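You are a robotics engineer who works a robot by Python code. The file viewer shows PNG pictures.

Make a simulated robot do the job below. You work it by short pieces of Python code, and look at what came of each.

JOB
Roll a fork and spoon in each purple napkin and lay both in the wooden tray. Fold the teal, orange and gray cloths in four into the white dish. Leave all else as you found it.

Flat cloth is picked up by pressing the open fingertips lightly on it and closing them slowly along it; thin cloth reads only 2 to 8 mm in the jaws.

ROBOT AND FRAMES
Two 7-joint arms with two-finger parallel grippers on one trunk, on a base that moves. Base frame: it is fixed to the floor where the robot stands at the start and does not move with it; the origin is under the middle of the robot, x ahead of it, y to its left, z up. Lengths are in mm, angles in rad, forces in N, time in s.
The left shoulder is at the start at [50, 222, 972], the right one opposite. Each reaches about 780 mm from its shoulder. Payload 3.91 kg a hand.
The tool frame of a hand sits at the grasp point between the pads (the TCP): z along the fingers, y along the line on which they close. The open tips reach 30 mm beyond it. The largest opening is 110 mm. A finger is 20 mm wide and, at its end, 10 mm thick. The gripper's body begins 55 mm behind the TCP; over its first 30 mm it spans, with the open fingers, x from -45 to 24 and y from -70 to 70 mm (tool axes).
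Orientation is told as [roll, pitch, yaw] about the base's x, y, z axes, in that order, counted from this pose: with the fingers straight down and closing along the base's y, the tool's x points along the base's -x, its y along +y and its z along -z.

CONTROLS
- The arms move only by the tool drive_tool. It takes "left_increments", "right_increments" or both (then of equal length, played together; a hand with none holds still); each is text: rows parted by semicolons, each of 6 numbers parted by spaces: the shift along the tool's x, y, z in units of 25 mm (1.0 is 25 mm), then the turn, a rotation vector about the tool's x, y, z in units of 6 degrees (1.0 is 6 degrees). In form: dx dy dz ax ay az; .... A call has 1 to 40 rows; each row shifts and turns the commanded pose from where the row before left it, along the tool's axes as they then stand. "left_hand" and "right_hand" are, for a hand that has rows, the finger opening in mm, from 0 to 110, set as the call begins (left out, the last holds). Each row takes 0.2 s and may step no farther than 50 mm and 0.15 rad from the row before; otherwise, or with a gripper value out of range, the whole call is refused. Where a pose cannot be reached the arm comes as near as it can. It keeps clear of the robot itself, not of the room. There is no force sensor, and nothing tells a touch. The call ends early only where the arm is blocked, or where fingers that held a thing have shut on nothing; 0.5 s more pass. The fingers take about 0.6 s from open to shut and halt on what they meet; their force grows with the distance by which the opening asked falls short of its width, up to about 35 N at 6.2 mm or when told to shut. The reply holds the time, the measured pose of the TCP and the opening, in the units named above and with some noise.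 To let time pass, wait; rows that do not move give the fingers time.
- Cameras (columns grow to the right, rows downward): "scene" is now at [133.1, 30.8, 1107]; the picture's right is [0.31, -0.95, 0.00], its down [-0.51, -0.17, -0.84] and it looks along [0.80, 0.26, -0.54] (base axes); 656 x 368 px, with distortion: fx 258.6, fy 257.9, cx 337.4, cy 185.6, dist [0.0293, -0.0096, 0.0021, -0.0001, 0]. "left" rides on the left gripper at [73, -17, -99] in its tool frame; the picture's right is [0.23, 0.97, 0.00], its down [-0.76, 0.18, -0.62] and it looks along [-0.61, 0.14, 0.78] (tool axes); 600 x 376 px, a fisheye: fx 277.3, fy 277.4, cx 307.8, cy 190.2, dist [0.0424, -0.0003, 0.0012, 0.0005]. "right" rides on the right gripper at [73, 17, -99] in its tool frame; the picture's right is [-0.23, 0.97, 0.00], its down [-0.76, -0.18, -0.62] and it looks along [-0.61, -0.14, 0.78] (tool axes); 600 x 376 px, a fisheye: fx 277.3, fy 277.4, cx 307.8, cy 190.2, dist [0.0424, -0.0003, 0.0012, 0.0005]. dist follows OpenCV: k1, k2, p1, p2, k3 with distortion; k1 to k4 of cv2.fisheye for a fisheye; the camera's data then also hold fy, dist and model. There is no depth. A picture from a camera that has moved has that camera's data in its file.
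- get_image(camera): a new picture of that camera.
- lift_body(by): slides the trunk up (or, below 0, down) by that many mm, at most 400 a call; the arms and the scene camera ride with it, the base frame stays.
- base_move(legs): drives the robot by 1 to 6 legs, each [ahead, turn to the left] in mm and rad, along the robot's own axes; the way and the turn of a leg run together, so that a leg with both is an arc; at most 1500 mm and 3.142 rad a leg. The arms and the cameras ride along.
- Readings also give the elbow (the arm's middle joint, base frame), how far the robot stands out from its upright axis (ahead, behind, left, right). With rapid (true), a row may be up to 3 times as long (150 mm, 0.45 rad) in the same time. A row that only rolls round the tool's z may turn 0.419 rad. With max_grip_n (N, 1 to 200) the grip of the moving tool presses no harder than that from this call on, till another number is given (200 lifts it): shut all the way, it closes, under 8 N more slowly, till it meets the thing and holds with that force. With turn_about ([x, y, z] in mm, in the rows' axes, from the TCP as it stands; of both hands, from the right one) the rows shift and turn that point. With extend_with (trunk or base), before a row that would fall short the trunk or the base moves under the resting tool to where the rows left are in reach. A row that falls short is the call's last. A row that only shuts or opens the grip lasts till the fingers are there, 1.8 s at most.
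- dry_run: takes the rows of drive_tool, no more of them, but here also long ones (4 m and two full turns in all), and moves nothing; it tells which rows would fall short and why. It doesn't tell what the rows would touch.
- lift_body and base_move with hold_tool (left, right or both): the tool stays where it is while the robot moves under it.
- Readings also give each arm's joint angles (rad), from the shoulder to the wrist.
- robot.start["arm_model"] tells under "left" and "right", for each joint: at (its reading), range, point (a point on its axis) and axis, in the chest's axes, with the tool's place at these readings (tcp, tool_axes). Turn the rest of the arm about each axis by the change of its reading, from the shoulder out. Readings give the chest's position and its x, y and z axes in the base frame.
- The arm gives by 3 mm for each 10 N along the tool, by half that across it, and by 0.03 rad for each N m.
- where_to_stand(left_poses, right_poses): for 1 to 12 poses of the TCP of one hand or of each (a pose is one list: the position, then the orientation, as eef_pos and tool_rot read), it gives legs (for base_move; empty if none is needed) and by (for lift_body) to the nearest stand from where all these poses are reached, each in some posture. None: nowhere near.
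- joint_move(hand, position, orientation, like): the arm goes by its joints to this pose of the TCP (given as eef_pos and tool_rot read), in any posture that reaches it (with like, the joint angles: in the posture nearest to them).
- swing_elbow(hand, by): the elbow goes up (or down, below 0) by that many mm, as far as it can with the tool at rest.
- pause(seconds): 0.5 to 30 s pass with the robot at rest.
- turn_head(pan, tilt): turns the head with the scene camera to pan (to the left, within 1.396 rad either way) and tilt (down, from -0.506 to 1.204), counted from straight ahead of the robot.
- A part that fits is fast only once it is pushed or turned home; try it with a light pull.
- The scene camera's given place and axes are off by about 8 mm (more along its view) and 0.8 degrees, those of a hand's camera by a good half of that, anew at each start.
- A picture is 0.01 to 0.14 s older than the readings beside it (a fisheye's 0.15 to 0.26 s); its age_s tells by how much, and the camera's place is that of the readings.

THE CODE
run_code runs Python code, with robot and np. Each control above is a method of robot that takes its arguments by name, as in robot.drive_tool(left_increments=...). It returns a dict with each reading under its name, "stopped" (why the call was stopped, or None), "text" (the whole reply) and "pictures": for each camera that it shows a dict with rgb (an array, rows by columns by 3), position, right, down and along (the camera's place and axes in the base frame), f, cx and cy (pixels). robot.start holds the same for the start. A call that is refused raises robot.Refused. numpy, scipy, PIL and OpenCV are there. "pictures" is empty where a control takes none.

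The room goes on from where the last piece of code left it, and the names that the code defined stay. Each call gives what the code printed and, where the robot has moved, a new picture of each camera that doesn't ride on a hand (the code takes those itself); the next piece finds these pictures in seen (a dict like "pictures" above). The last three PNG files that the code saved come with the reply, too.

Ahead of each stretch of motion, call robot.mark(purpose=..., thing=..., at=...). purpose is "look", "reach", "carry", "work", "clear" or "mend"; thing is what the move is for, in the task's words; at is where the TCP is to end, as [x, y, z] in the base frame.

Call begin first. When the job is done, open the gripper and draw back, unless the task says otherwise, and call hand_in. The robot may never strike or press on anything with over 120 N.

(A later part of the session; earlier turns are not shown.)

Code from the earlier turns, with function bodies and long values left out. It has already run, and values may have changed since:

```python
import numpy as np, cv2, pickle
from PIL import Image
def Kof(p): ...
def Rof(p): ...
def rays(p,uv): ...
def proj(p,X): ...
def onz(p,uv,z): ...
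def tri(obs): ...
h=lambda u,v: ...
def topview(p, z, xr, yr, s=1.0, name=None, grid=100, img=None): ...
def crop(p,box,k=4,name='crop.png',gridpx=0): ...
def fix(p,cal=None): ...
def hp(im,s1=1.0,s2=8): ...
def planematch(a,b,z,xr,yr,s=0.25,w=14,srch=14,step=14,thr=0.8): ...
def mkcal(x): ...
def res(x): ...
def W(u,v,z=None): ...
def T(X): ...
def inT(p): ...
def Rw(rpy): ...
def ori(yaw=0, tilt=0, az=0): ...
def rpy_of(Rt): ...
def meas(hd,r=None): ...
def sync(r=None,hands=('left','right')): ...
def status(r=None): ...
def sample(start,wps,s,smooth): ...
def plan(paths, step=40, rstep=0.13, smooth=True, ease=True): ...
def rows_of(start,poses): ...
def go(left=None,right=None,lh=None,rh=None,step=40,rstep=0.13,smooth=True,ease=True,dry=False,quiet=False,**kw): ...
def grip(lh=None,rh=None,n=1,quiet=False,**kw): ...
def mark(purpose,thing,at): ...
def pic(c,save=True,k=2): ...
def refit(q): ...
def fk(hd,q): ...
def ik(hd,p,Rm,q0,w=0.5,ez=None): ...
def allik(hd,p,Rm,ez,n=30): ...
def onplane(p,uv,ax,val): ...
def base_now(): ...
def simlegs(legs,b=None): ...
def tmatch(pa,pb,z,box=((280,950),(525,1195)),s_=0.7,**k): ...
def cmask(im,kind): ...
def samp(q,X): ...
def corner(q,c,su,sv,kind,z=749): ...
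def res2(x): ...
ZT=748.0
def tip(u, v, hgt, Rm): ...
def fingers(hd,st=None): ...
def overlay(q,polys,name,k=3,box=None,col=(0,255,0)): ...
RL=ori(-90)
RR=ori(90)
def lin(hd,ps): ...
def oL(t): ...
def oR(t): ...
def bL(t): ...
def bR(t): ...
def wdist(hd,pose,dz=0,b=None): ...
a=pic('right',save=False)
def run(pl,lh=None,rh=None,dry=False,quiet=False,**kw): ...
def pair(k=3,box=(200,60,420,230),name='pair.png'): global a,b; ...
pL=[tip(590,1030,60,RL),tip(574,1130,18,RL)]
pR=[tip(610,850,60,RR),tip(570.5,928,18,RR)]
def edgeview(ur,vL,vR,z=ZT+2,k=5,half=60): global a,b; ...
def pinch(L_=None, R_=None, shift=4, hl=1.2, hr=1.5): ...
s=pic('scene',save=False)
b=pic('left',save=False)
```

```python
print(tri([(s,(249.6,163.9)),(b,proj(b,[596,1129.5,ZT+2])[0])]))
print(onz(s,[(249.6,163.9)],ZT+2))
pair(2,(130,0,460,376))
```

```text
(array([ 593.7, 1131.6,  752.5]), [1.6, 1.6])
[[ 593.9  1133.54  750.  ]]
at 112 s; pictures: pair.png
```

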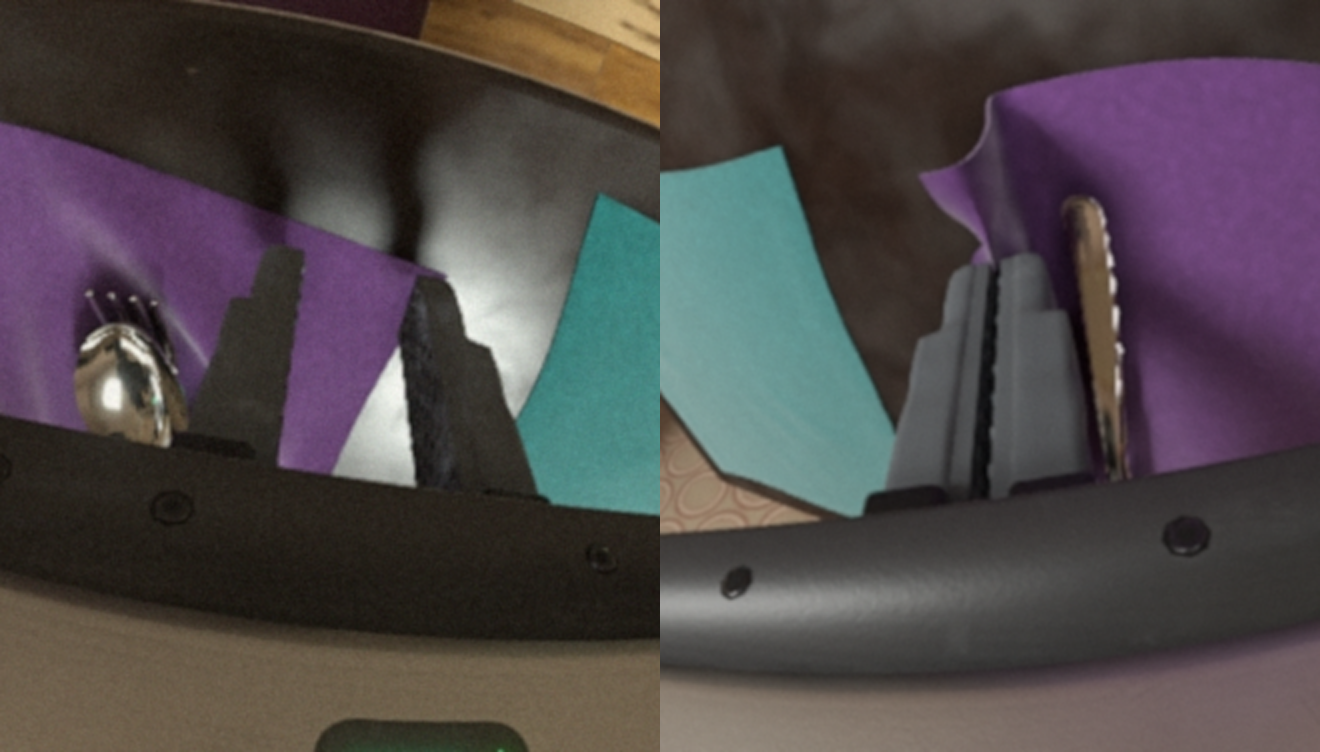

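```python
Rl2=ori(-104)
pinch(L_=(571.5,1110.3,Rl2,(-0.97,0.24)),shift=4,hl=0.8)
pair()
```

```text
left err [0.2 0.  1.8]
left T [ 569.1 1110.9  780.6] err [ 1.5 -0.4  1.8] [-0.3 -0.5 -0.3] open 1.8 q [ 1.38  0.61 -1.62  1.31  1.46 -1.37 -1.37] elb [ 305. 1218. 1028.]
right T [502.9 927.8 822.6] err [ 0.1 -0.2  0.2] [-0.1 -0.   0.1] open 1.4 q [ 1.56  0.04 -1.83  1.7   1.13 -1.48  0.43] elb [ 506.  660. 1069.]
t 115.7 base T [112.8 777.8] 15.2 chest z 1078.1 stopped None
at 116 s; pictures: scene, pair.png
```

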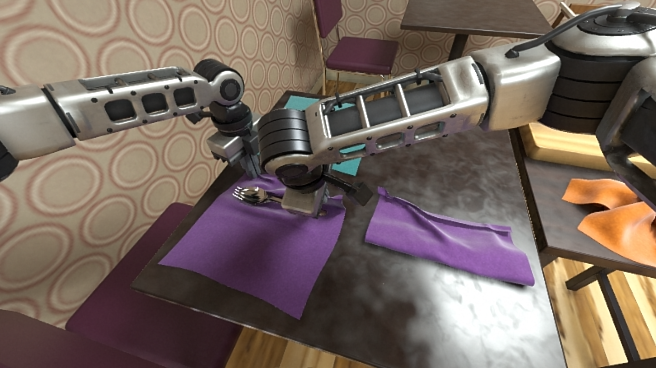

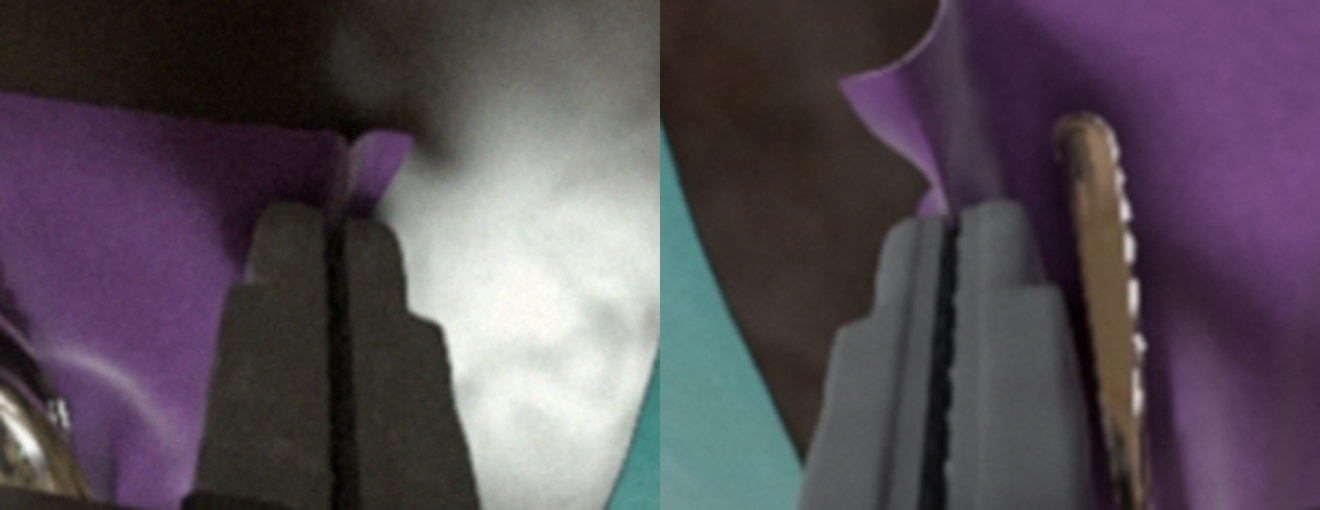

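```python
mark('work','roll the edge of the left napkin over the cutlery',tip(490,1128,32,oL(30))[0])
go(left=[tip(564,1116,22,ori(-99,6,0)),tip(546,1123,43,ori(-93,15,0)),tip(521,1127,48,oL(24))],step=14,max_grip_n=15)
pair(2,(130,0,460,250)); s=pic('scene',save=False); crop(s,(140,130,380,340),4,'c1.png')
i1=topview(a,ZT+5,(440,580),(860,1000),4,None,10); i2=topview(b,ZT+12,(440,580),(1040,1180),4,None,10)
Image.fromarray(np.hstack([i2,i1])).save('top.png')
```

```text
left T [ 509.2 1126.7  822.8] err [ 0.5 -0.3 -0.6] [-0.1 -0.2  0. ] open 1.8 q [ 1.38  1.05 -1.62  1.96  1.12 -1.09 -0.82] elb [ 195. 1285. 1045.]
right T [503.  927.9 822.5] err [ 0.2 -0.1  0.1] [-0.1 -0.   0.1] open 1.4 q [ 1.56  0.04 -1.82  1.7   1.13 -1.48  0.42] elb [ 506.  660. 1068.]
t 117.6 base T [112.8 777.8] 15.2 chest z 1076.6 stopped None
at 118 s; pictures: scene, pair.png, c1.png, top.png
```

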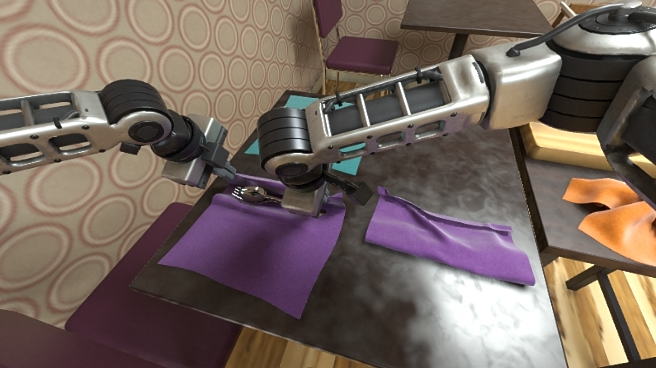

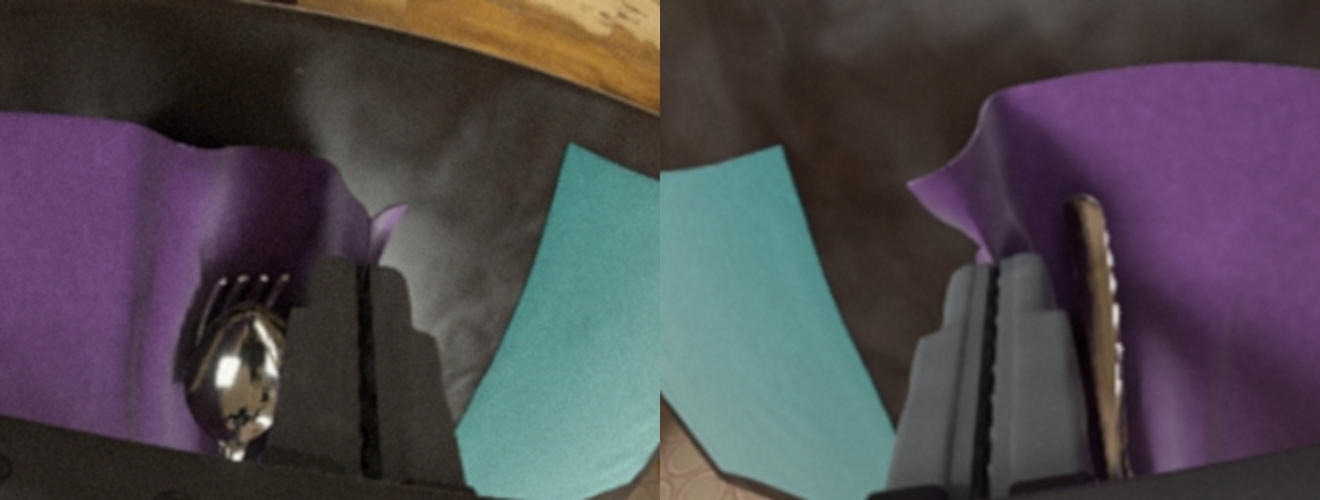

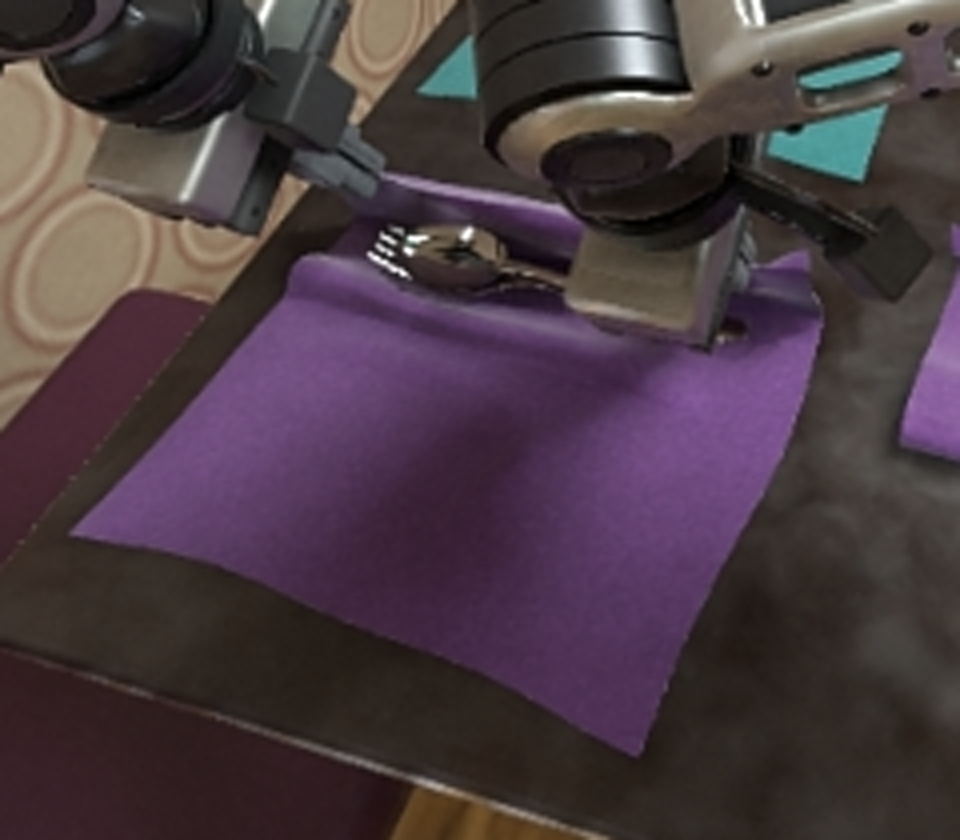

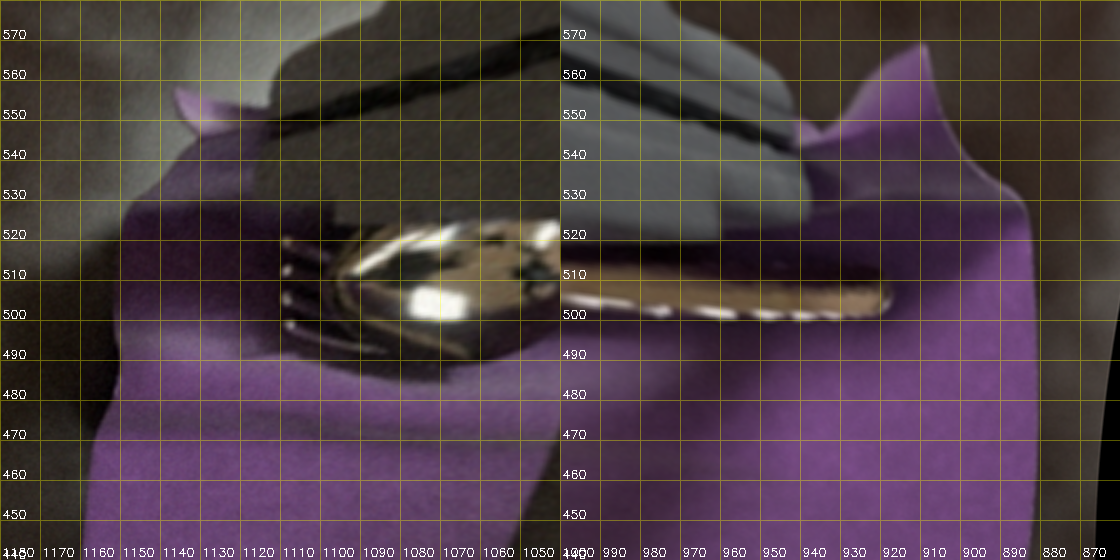

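```python
go(left=[tip(501,1130,42,oL(30)),tip(485,1131,30,oL(35))],right=[tip(492,930,39,oR(30)),tip(475,931,19,oR(35))],step=10)
pair(2,(130,0,460,250),'pair0.png')
mark('clear','flap of the left napkin',tip(400,1125,70,RL)[0])
run({'left':[tip(484,1131,31,oL(35)),tip(482,1131,33,oL(35))],'right':[tip(474,931,20,oR(35)),tip(472,931,22,oR(35))]},lh=26,rh=26,quiet=True)
go(left=[tip(458,1131,55,oL(25)),tip(375,1128,60,RL)],right=[tip(448,931,48,oR(25)),tip(370,935,60,RR)],step=35)
pair(2,(130,0,600,376)); s=pic('scene',save=False)
i1=topview(a,ZT+3,(290,560),(860,1030),3,None,10); i2=topview(b,ZT+3,(290,560),(1030,1200),3,None,10)
Image.fromarray(np.hstack([i2,i1])).save('top.png')
```

```text
left T [ 467.9 1131.3  802.2] err [ 0.1  0.3 -0.4] [-0.2 -0.1 -0.1] open 1.9 q [ 1.23  1.24 -1.65  2.17  0.75 -0.88 -0.63] elb [ 136. 1297. 1037.]
right T [457.5 931.8 791.9] err [-0.2  0.8  0.3] [0.2 0.3 0.1] open 1.4 q [ 1.5  -0.11 -1.95  1.78  0.94 -1.6   0.7 ] elb [ 489.  699. 1050.]
t 119.4 base T [112.8 777.8] 15.2 chest z 1076.6 stopped None
left T [ 374.8 1128.3  838.4] err [-0.2  0.3  0.4] [ 0.2 -0.  -0.1] open 25.9 q [ 1.42  1.23 -1.58  2.2   1.44 -1.48 -0.87] elb [ 144. 1299. 1059.]
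right T [369.8 935.6 838.2] err [-0.2  0.6  0.2] [-0.2 -0.   0.2] open 26.4 q [ 1.44 -0.02 -1.62  1.8   1.43 -1.56  0.52] elb [ 497.  678. 1036.]
t 121.9 base T [112.8 777.8] 15.2 chest z 1077.3 stopped None
at 122 s; pictures: scene, pair0.png, pair.png, top.png
```

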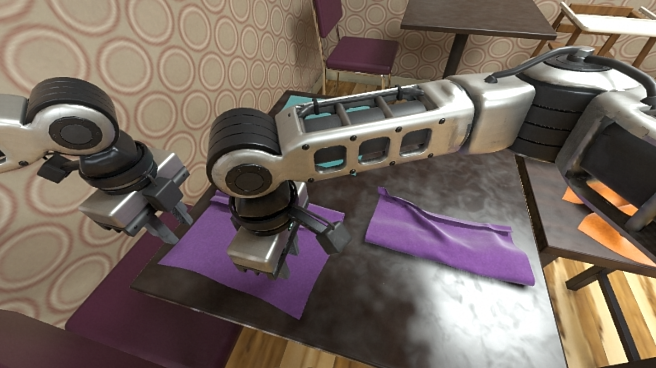

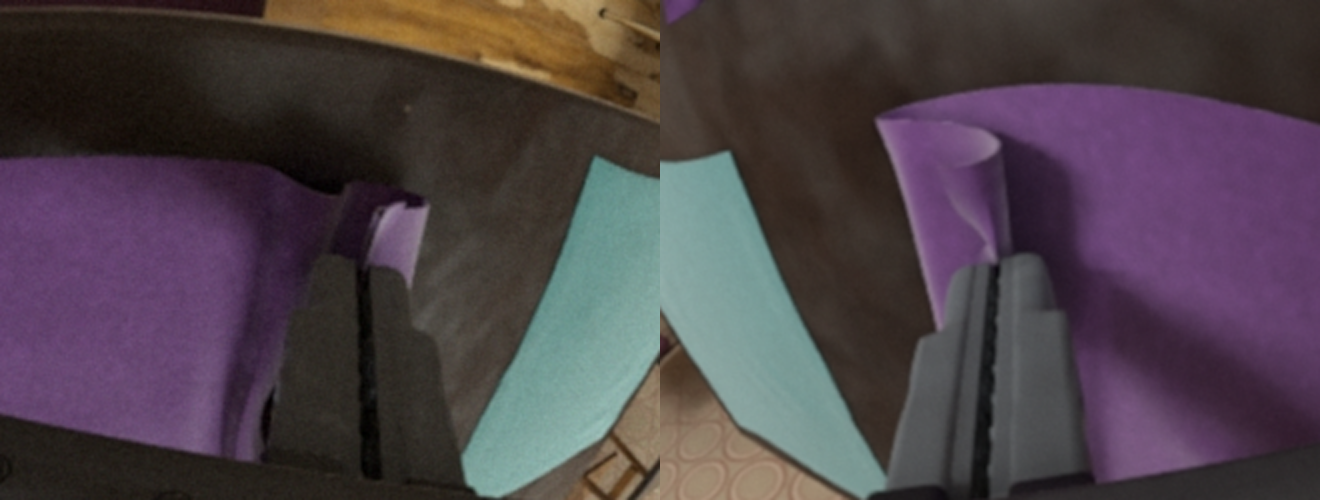

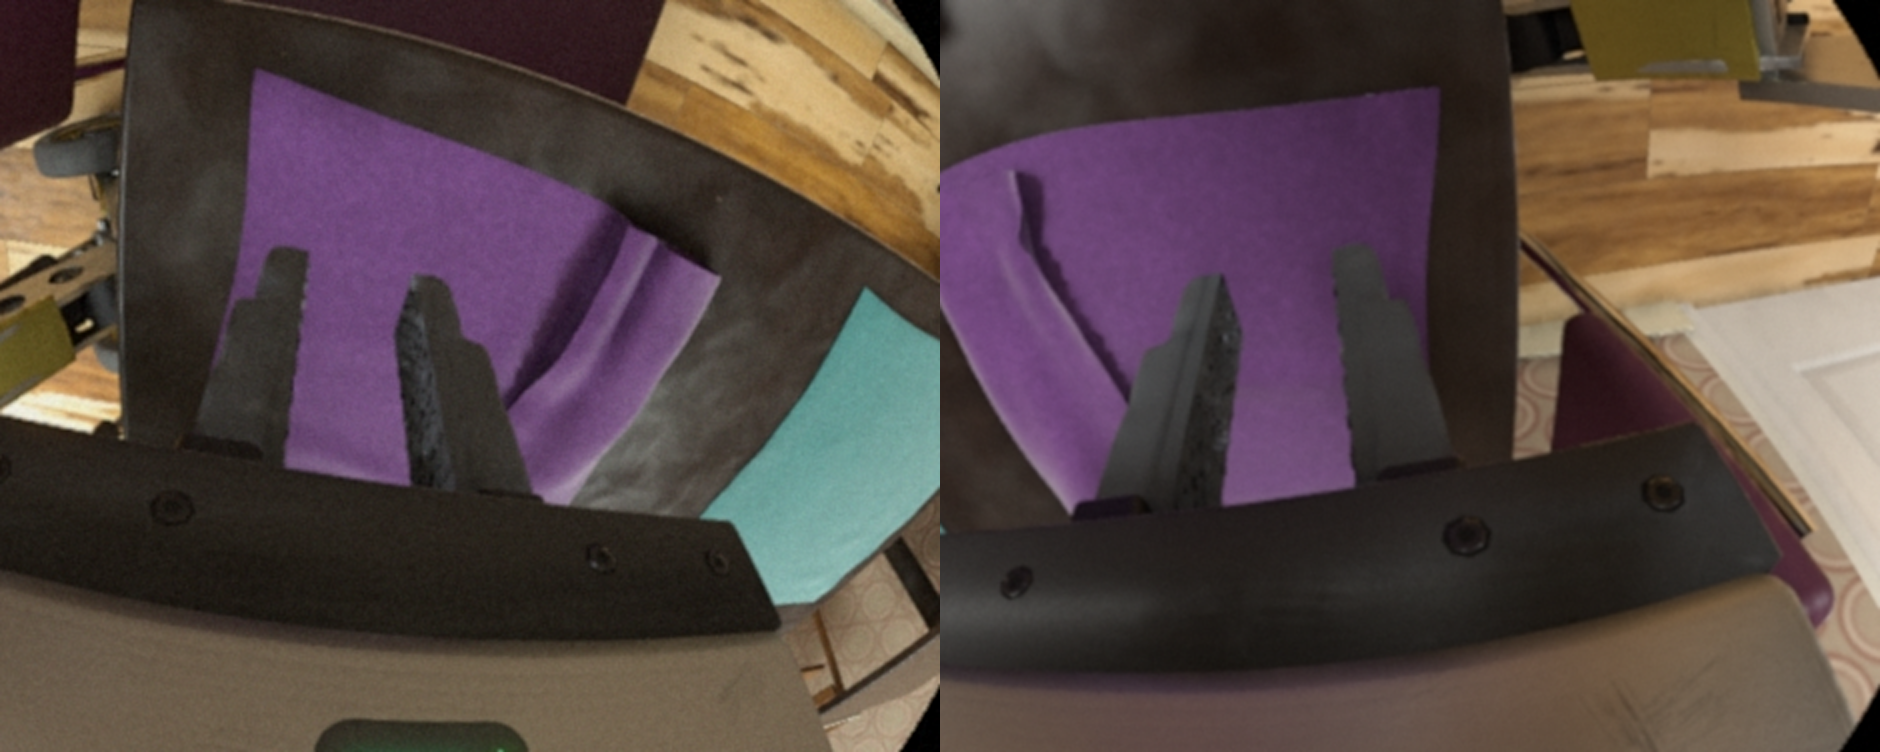

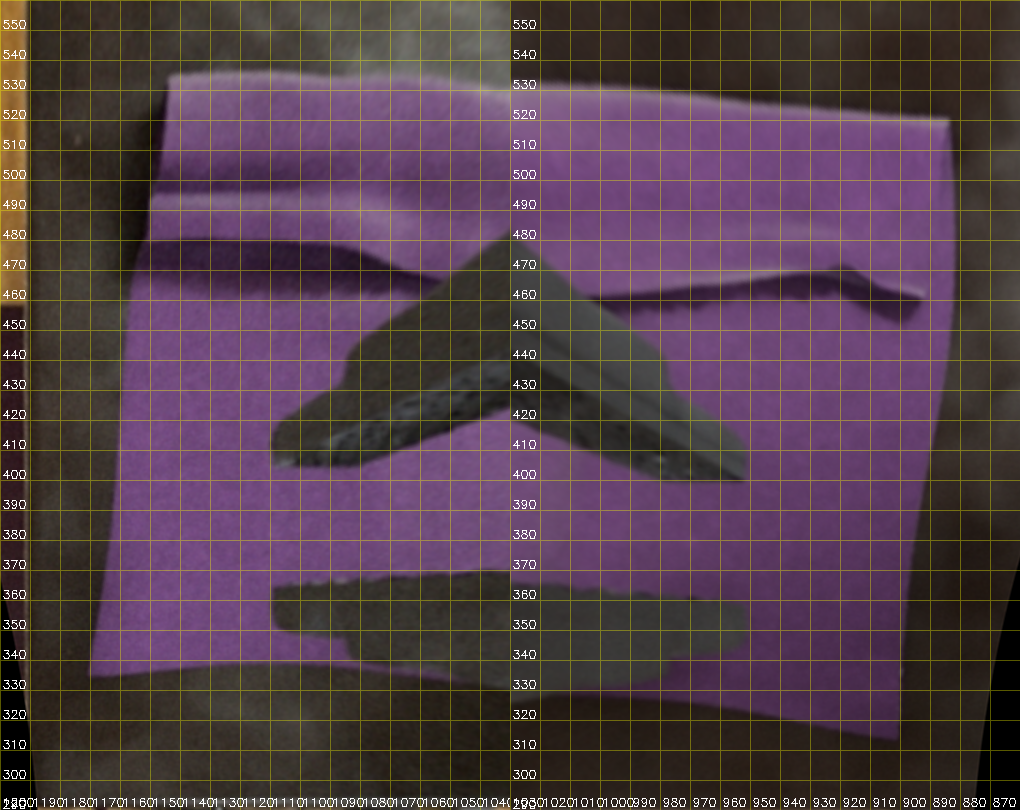

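```python
mark('reach','near edge of the left purple napkin',tip(357,1137,1,RL)[0])
Rr2=ori(82)
go(left=[tip(357,1137,20,RL)],right=[tip(337.5,940,20,Rr2)],step=30,quiet=True)
mark('work','pinch the near edge of the left napkin',tip(360,1137,1,RL)[0])
pinch((357,1137,RL,(1,0)),(337.5,940,Rr2,(0.99,-0.14)),shift=3,hl=0.8,hr=1.2)
pair()
```

```text
left err [0.1 0.2 2.1]
right err [-0.6  0.3  2. ]
left T [ 359.8 1136.9  780.9] err [-0.2 -0.1  2.1] [-0.1 -0.2 -0.1] open 1.9 q [ 1.32  1.26 -1.7   2.17  1.29 -1.31 -0.88] elb [ 133. 1298. 1049.]
right T [338.6 940.4 781.2] err [-1.9  0.8  2. ] [0.4 0.1 0.2] open 1.9 q [ 1.32 -0.08 -1.74  1.78  1.29 -1.48  0.73] elb [ 484.  691. 1001.]
t 126.4 base T [112.7 777.7] 15.2 chest z 1078.2 stopped None
at 126 s; pictures: scene, pair.png
```

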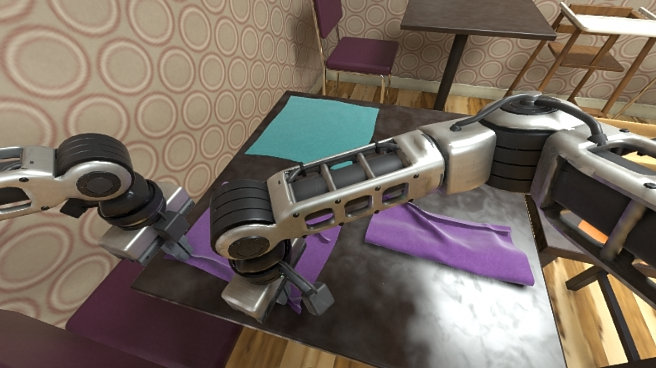

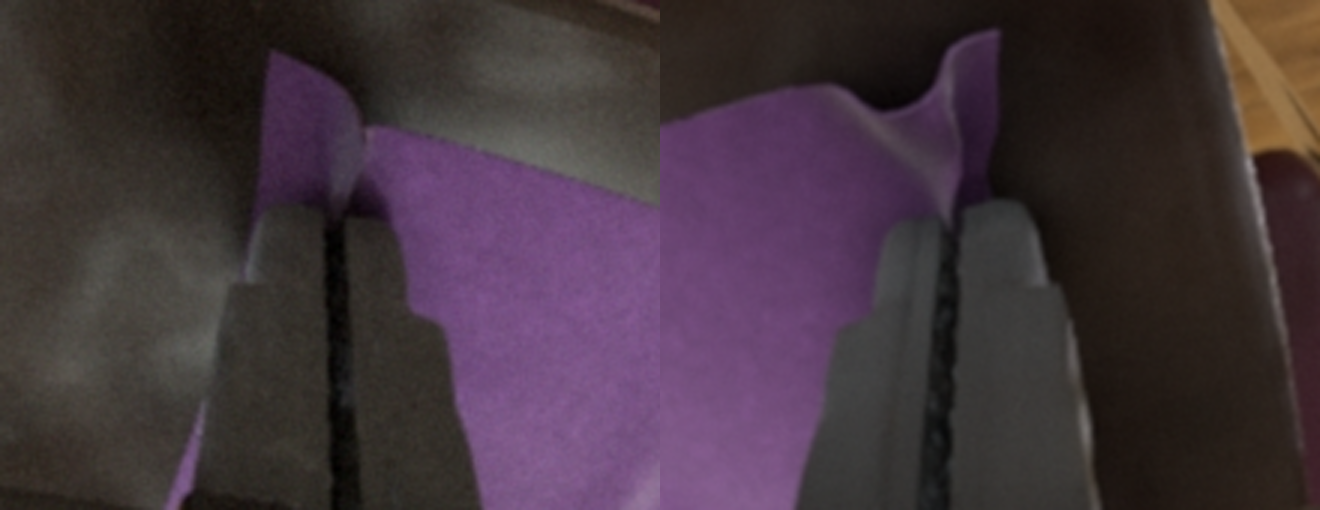

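```python
mark('work','wrap the left napkin over the cutlery',tip(575,1124,14,bL(20))[0])
pL=[tip(368,1136,28,RL),tip(405,1133,78,bL(3)),tip(475,1128,104,bL(10)),tip(522,1125,84,bL(15)),tip(555,1124,48,bL(19)),tip(573,1124,17,bL(20))]
pR=[tip(349,939,31,ori(84)),tip(392,936,88,ori(87,3,180)),tip(474,932,120,bR(10)),tip(530,929,96,bR(14)),tip(568,928,52,bR(16)),tip(587,928,15,bR(17))]
rr=go(left=pL,right=pR,dry=True)
if 'every row' in rr['text']:
    go(left=pL,right=pR,step=20,max_grip_n=15)
    pair(2,(130,0,500,250)); s=pic('scene',save=False); crop(s,(140,100,380,300),4,'c1.png')
    i1=topview(a,ZT+10,(440,620),(860,1020),3,None,10); i2=topview(b,ZT+15,(440,620),(1030,1190),3,None,10)
    Image.fromarray(np.hstack([i2,i1])).save('top.png')
```

```text
rows 10 every row is in reach
left T [ 583.1 1123.8  792.8] err [-0.2 -0.2 -0.4] [ 0.1 -0.3  0.1] open 1.8 q [ 1.4   0.28 -1.62  0.67  1.59 -1.72 -1.44] elb [ 364. 1140. 1027.]
right T [594.7 927.6 791.6] err [-1.1 -0.4 -0.1] [ 0.  -0.2  0.1] open 1.9 q [ 1.34 -0.09 -1.48  0.67  1.59 -1.61 -0.55] elb [ 485.  693. 1010.]
t 130.7 base T [112.8 777.8] 15.2 chest z 1076.7 stopped None
at 131 s; pictures: scene, pair.png, c1.png, top.png
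```

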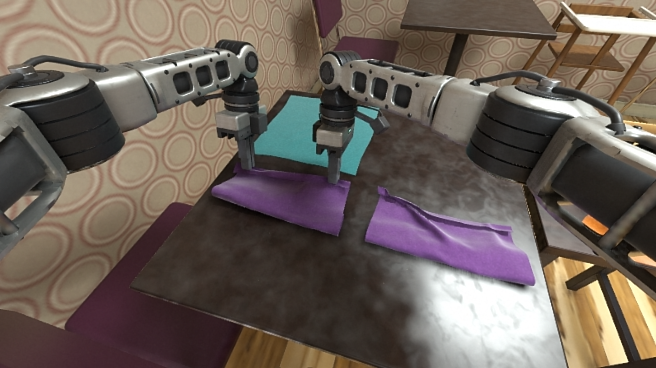

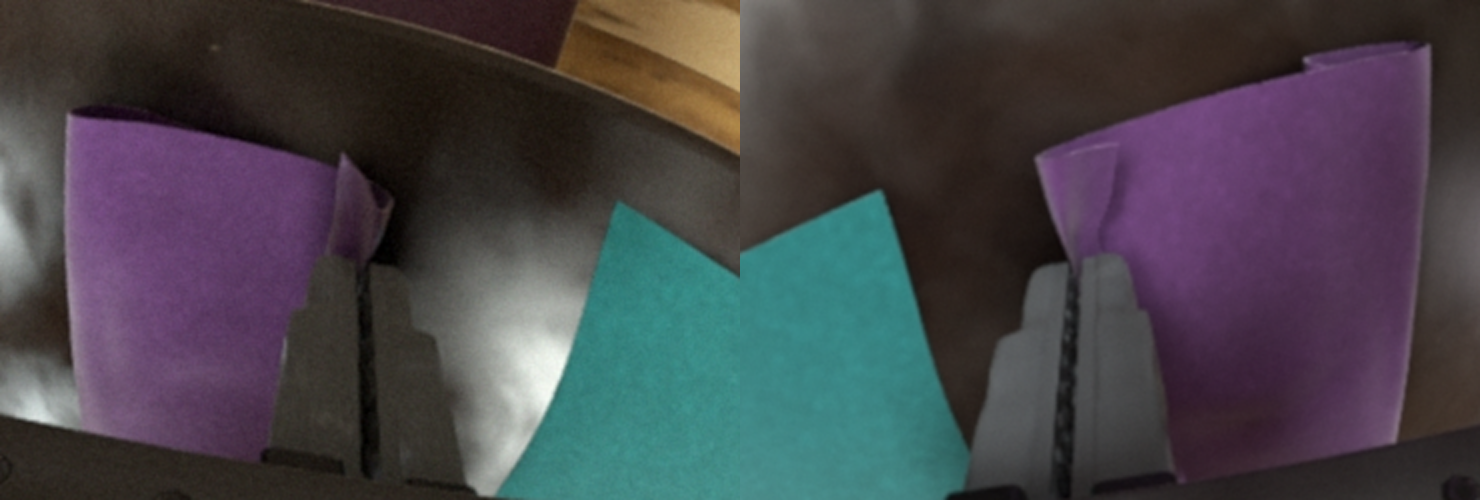

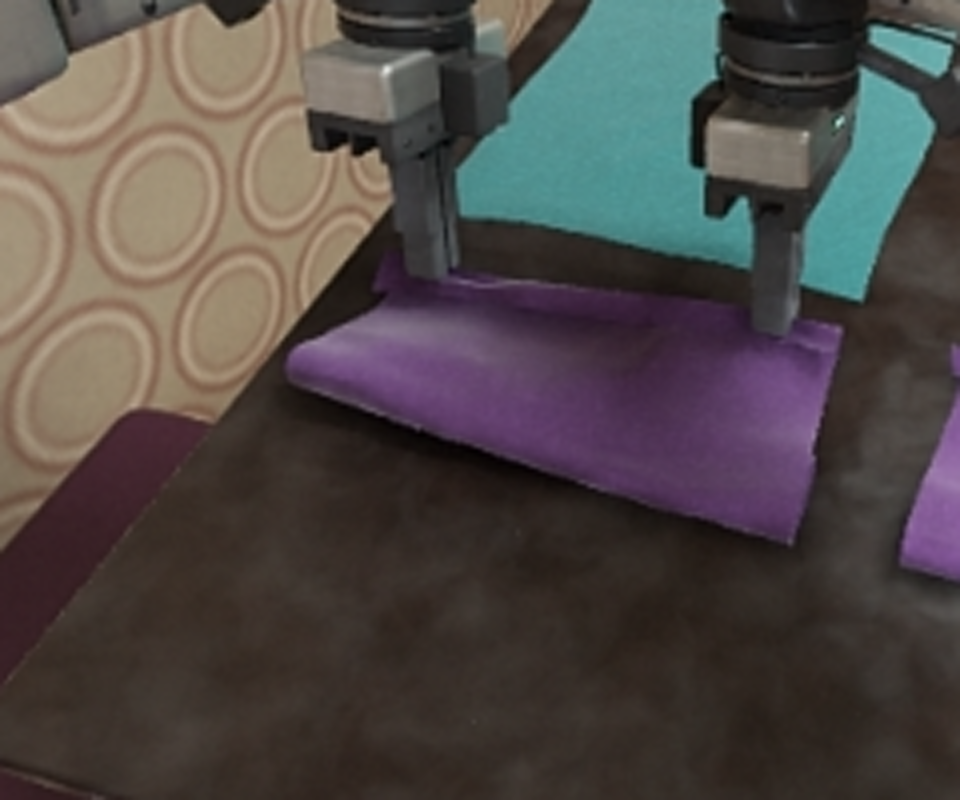

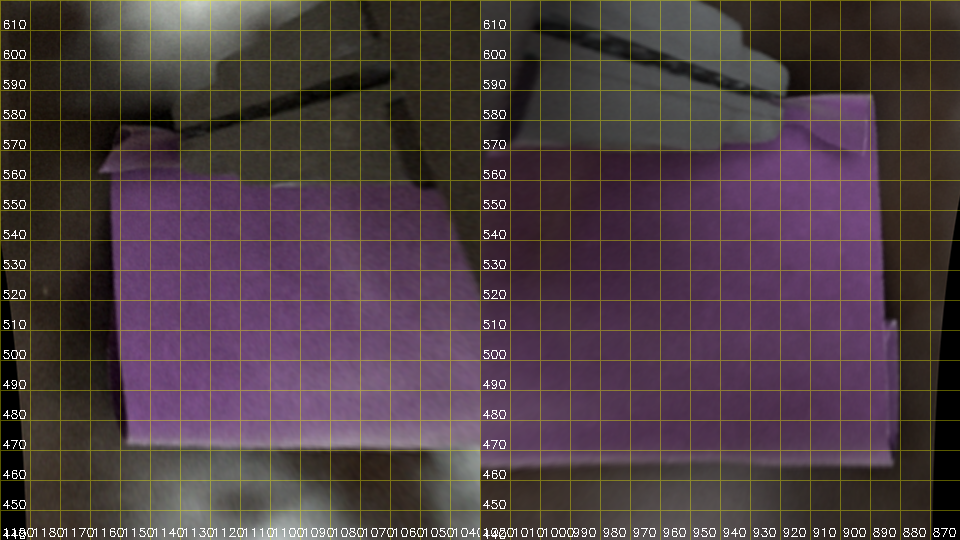

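```python
go(left=[tip(588,1124,9,bL(15))],right=[tip(603,928,8,bR(12))],step=7,quiet=True)
mark('clear','end of the left napkin',tip(560,1100,120,RL)[0])
run({'left':[tip(589,1124,10,bL(15)),tip(591,1124,12,bL(15))],'right':[tip(604,928,9,bR(12)),tip(606,928,11,bR(12))]},lh=24,rh=24,quiet=True)
go(left=[tip(600,1124,45,bL(10)),tip(560,1090,110,RL)],right=[tip(610,926,45,bR(6)),tip(560,760,110,RR)],step=40)
s=pic('scene'); pair(1,(0,0,600,376))
topview(s,ZT+12,(400,660),(530,1200),2,'top.png',20)
```

```text
left T [ 560.3 1090.7  887.7] err [ 0.3  0.7 -0.3] [-0.1 -0.3  0. ] open 23.8 q [ 1.57  0.64 -1.58  1.46  1.57 -1.56 -1.02] elb [ 304. 1225. 1079.]
right T [559.5 759.8 888.4] err [-0.5 -0.2  0.4] [ 0.1  0.1 -0.1] open 23.8 q [ 1.51  0.66 -1.5   1.84  1.54 -1.62 -0.13] elb [ 502.  477. 1065.]
t 134.8 base T [112.8 777.8] 15.2 chest z 1078.3 stopped None
at 135 s; pictures: scene, scene.png, pair.png, top.png
```

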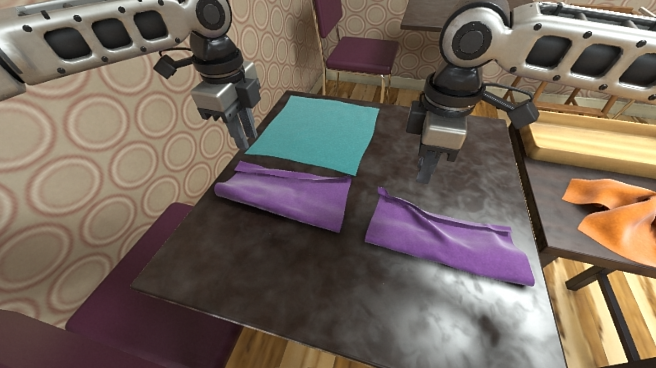

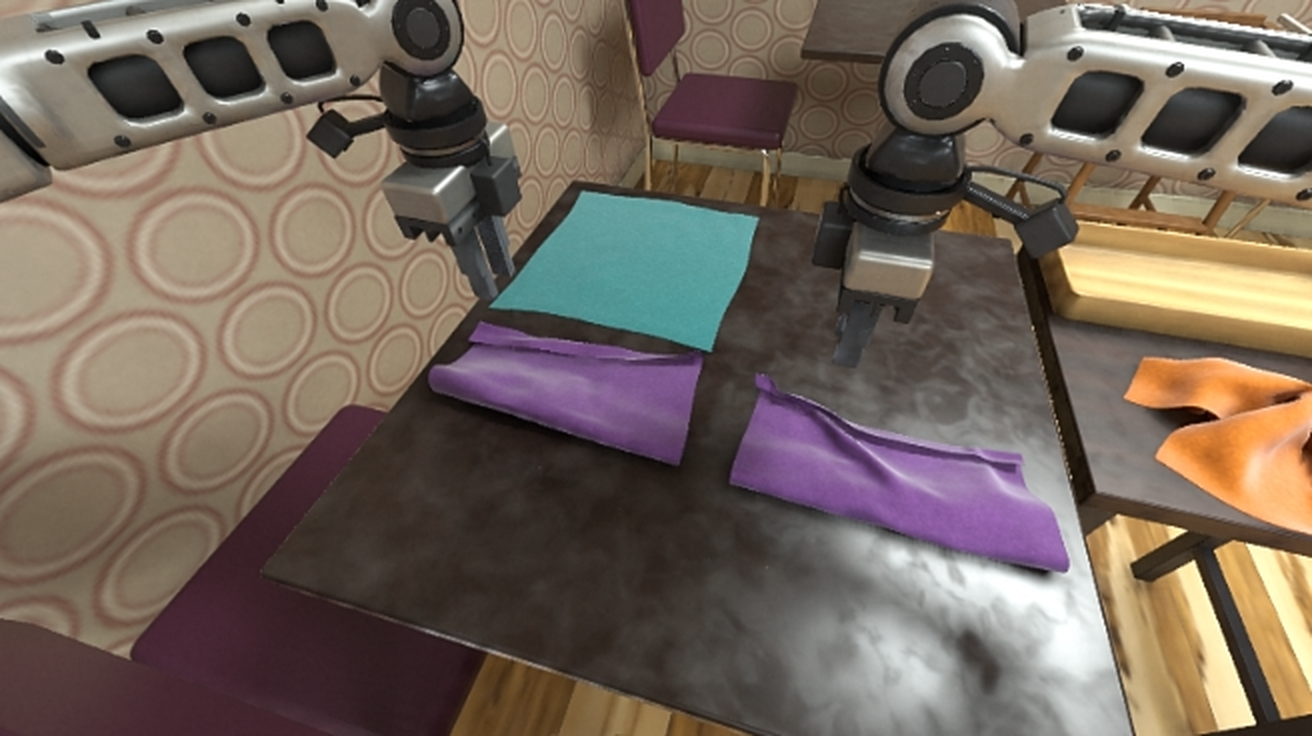

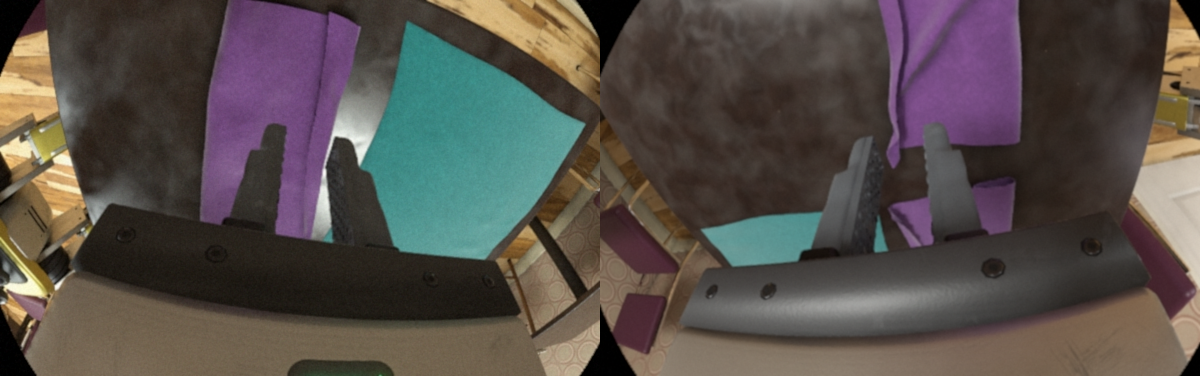

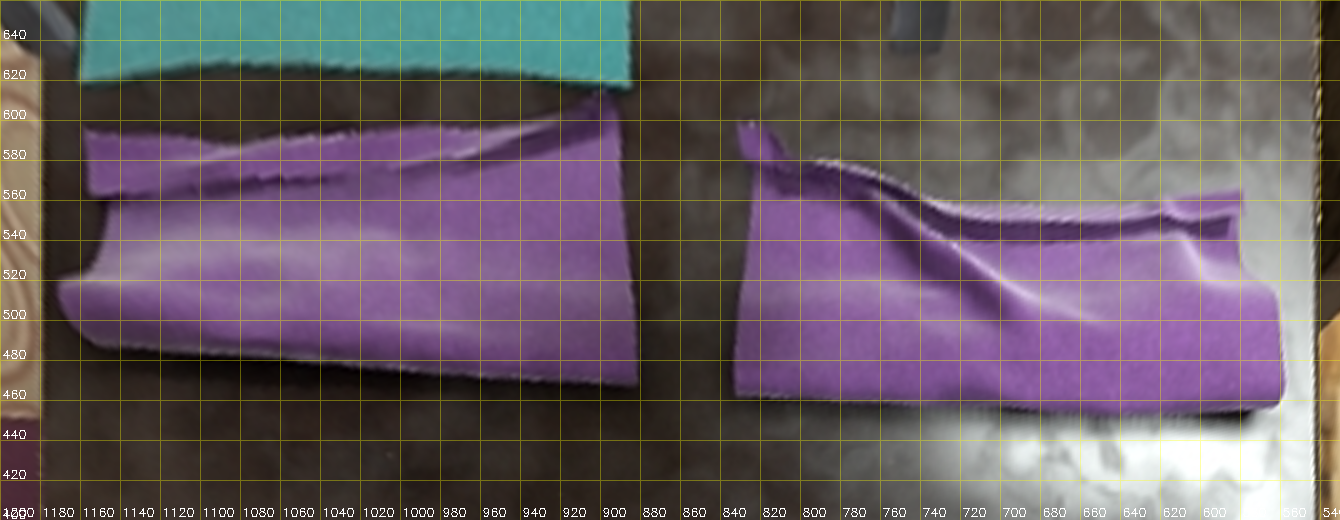

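```python
mark('reach','middle of both rolled napkins',tip(486,696,5,RR)[0])
Rl3=ori(-93)
go(left=[tip(510,1035,75,Rl3),tip(499,1022,42,Rl3)],right=[tip(500,710,75,RR),tip(486,696,42,RR)],lh=64,rh=78,step=35)
pair(1,(0,0,600,376))
i1=topview(a,ZT+12,(420,600),(600,780),3,None,10); i2=topview(b,ZT+12,(420,600),(940,1120),3,None,10)
Image.fromarray(np.hstack([i2,i1])).save('top.png')
```

```text
left T [ 499.  1022.1  819.3] err [ 0.   0.1 -0.7] [-0.  -0.1  0. ] open 63.8 q [ 1.47  0.65 -1.66  1.77  1.46 -1.44 -0.75] elb [ 299. 1227. 1050.]
right T [485.2 696.1 819.9] err [-0.8  0.1 -0.1] [ 0.   0.1 -0.1] open 78.4 q [ 1.38  0.91 -1.61  2.21  1.36 -1.48  0.  ] elb [ 465.  410. 1038.]
t 136.3 base T [112.8 777.8] 15.2 chest z 1077.6 stopped None
at 136 s; pictures: scene, pair.png, top.png
```

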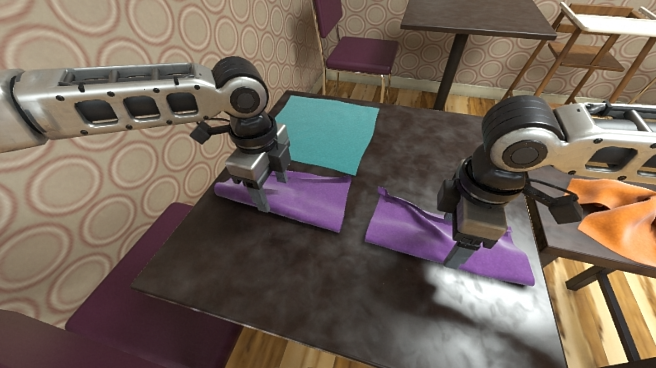

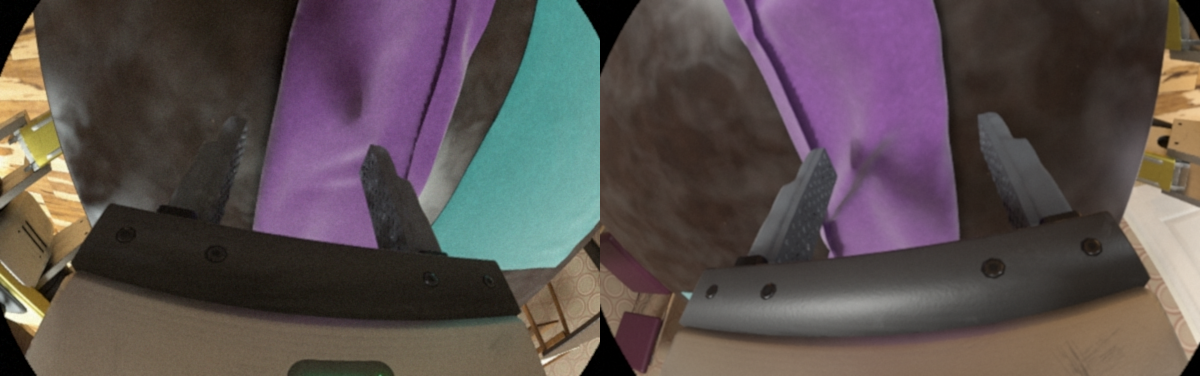

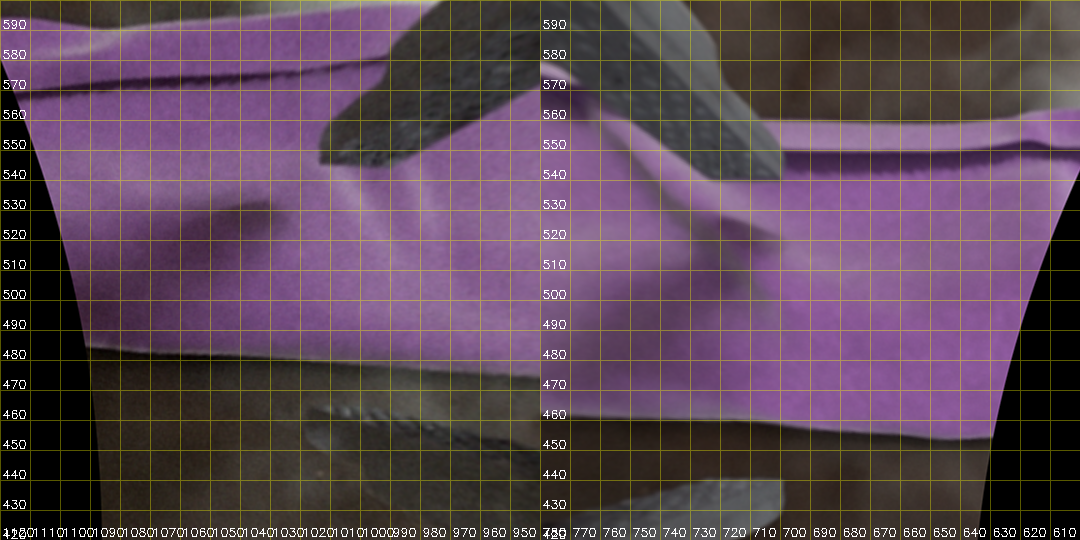

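```python
go(left=[tip(503,1022,4.5,Rl3)],right=[tip(488,696,4.5,RR)],step=14)
grip(lh=0,rh=0,n=8,max_grip_n=7)
pair(2,(100,0,500,300),'pair0.png')
```

```text
left T [ 503.  1022.1  782.6] err [0.  0.1 0.1] [-0.1 -0.1  0. ] open 63.8 q [ 1.4   0.63 -1.69  1.72  1.4  -1.37 -0.77] elb [ 302. 1222. 1032.]
right T [487.7 696.1 782.6] err [-0.3  0.1  0.1] [ 0.   0.1 -0.1] open 78.4 q [ 1.3   0.9  -1.66  2.15  1.26 -1.42 -0.02] elb [ 465.  413. 1022.]
t 137.5 base T [112.8 777.8] 15.2 chest z 1077.6 stopped None
left T [ 503.1 1021.9  782.9] err [ 0.1 -0.1  0.4] [-0.1 -0.2  0.1] open 9.4 q [ 1.4   0.63 -1.69  1.72  1.4  -1.37 -0.77] elb [ 302. 1222. 1032.]
right T [487.4 696.4 783. ] err [-0.6  0.4  0.5] [0. 0. 0.] open 9.6 q [ 1.3   0.9  -1.66  2.16  1.26 -1.42 -0.01] elb [ 465.  413. 1022.]
t 143.9 base T [112.8 777.8] 15.2 chest z 1077.6 stopped None
at 144 s; pictures: scene, pair0.png
```

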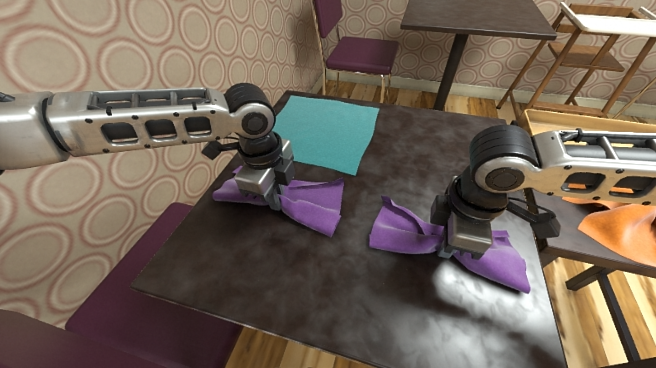

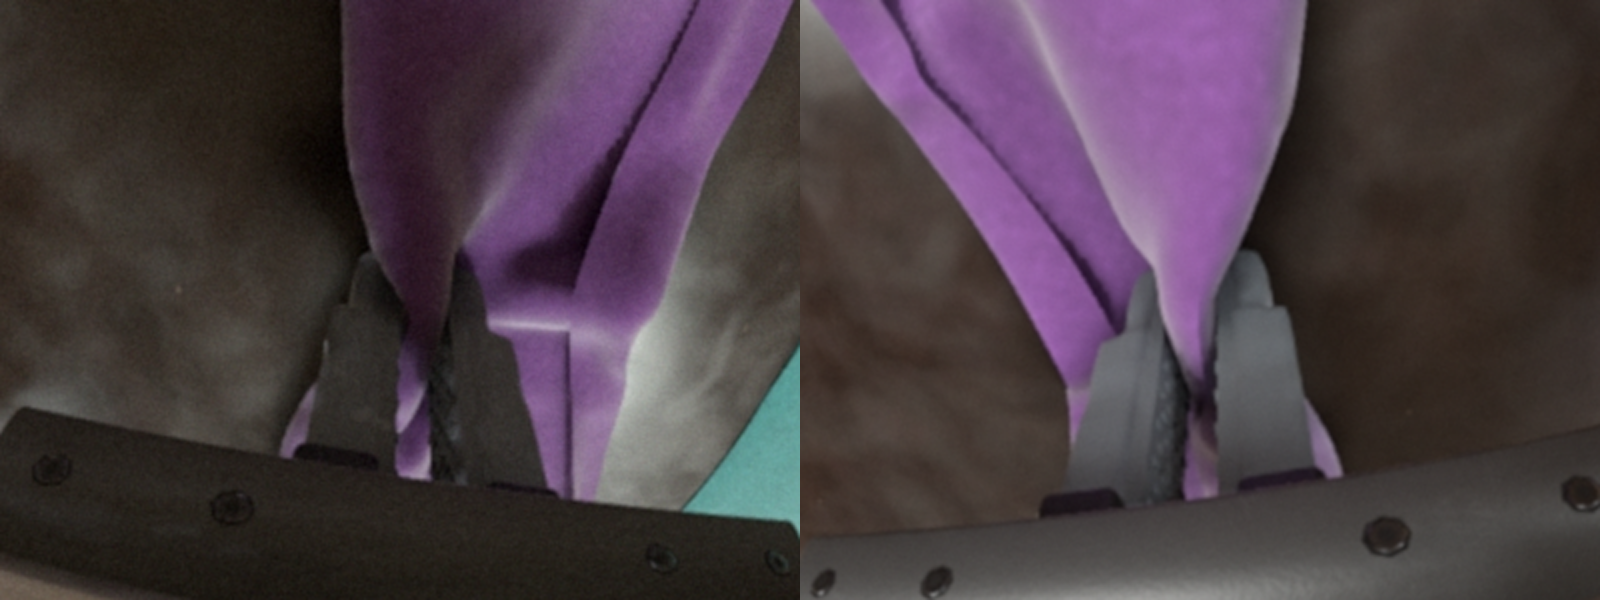

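```python
mark('carry','both rolled napkins',tip(470,696,80,RR)[0])
go(left=[tip(500,1022,35,Rl3),tip(490,1022,80,RL)],right=[tip(485,696,35,RR),tip(475,696,80,RR)],step=15,max_grip_n=20)
pair(1,(0,0,600,376)); s=pic('scene',save=False); crop(s,(170,110,580,330),3,'c1.png')
```

```text
left T [ 490.4 1022.4  858.2] err [0.4 0.4 0.2] [-0.2 -0.1 -0.2] open 5.4 q [ 1.51  0.69 -1.59  1.84  1.51 -1.52 -0.69] elb [ 293. 1234. 1063.]
right T [474.4 695.9 858.5] err [-0.6 -0.1  0.5] [0. 0. 0.] open 9.1 q [ 1.43  0.92 -1.53  2.27  1.46 -1.57  0.04] elb [ 466.  408. 1051.]
t 145.9 base T [112.8 777.8] 15.2 chest z 1077.6 stopped None
at 146 s; pictures: scene, pair.png, c1.png
```

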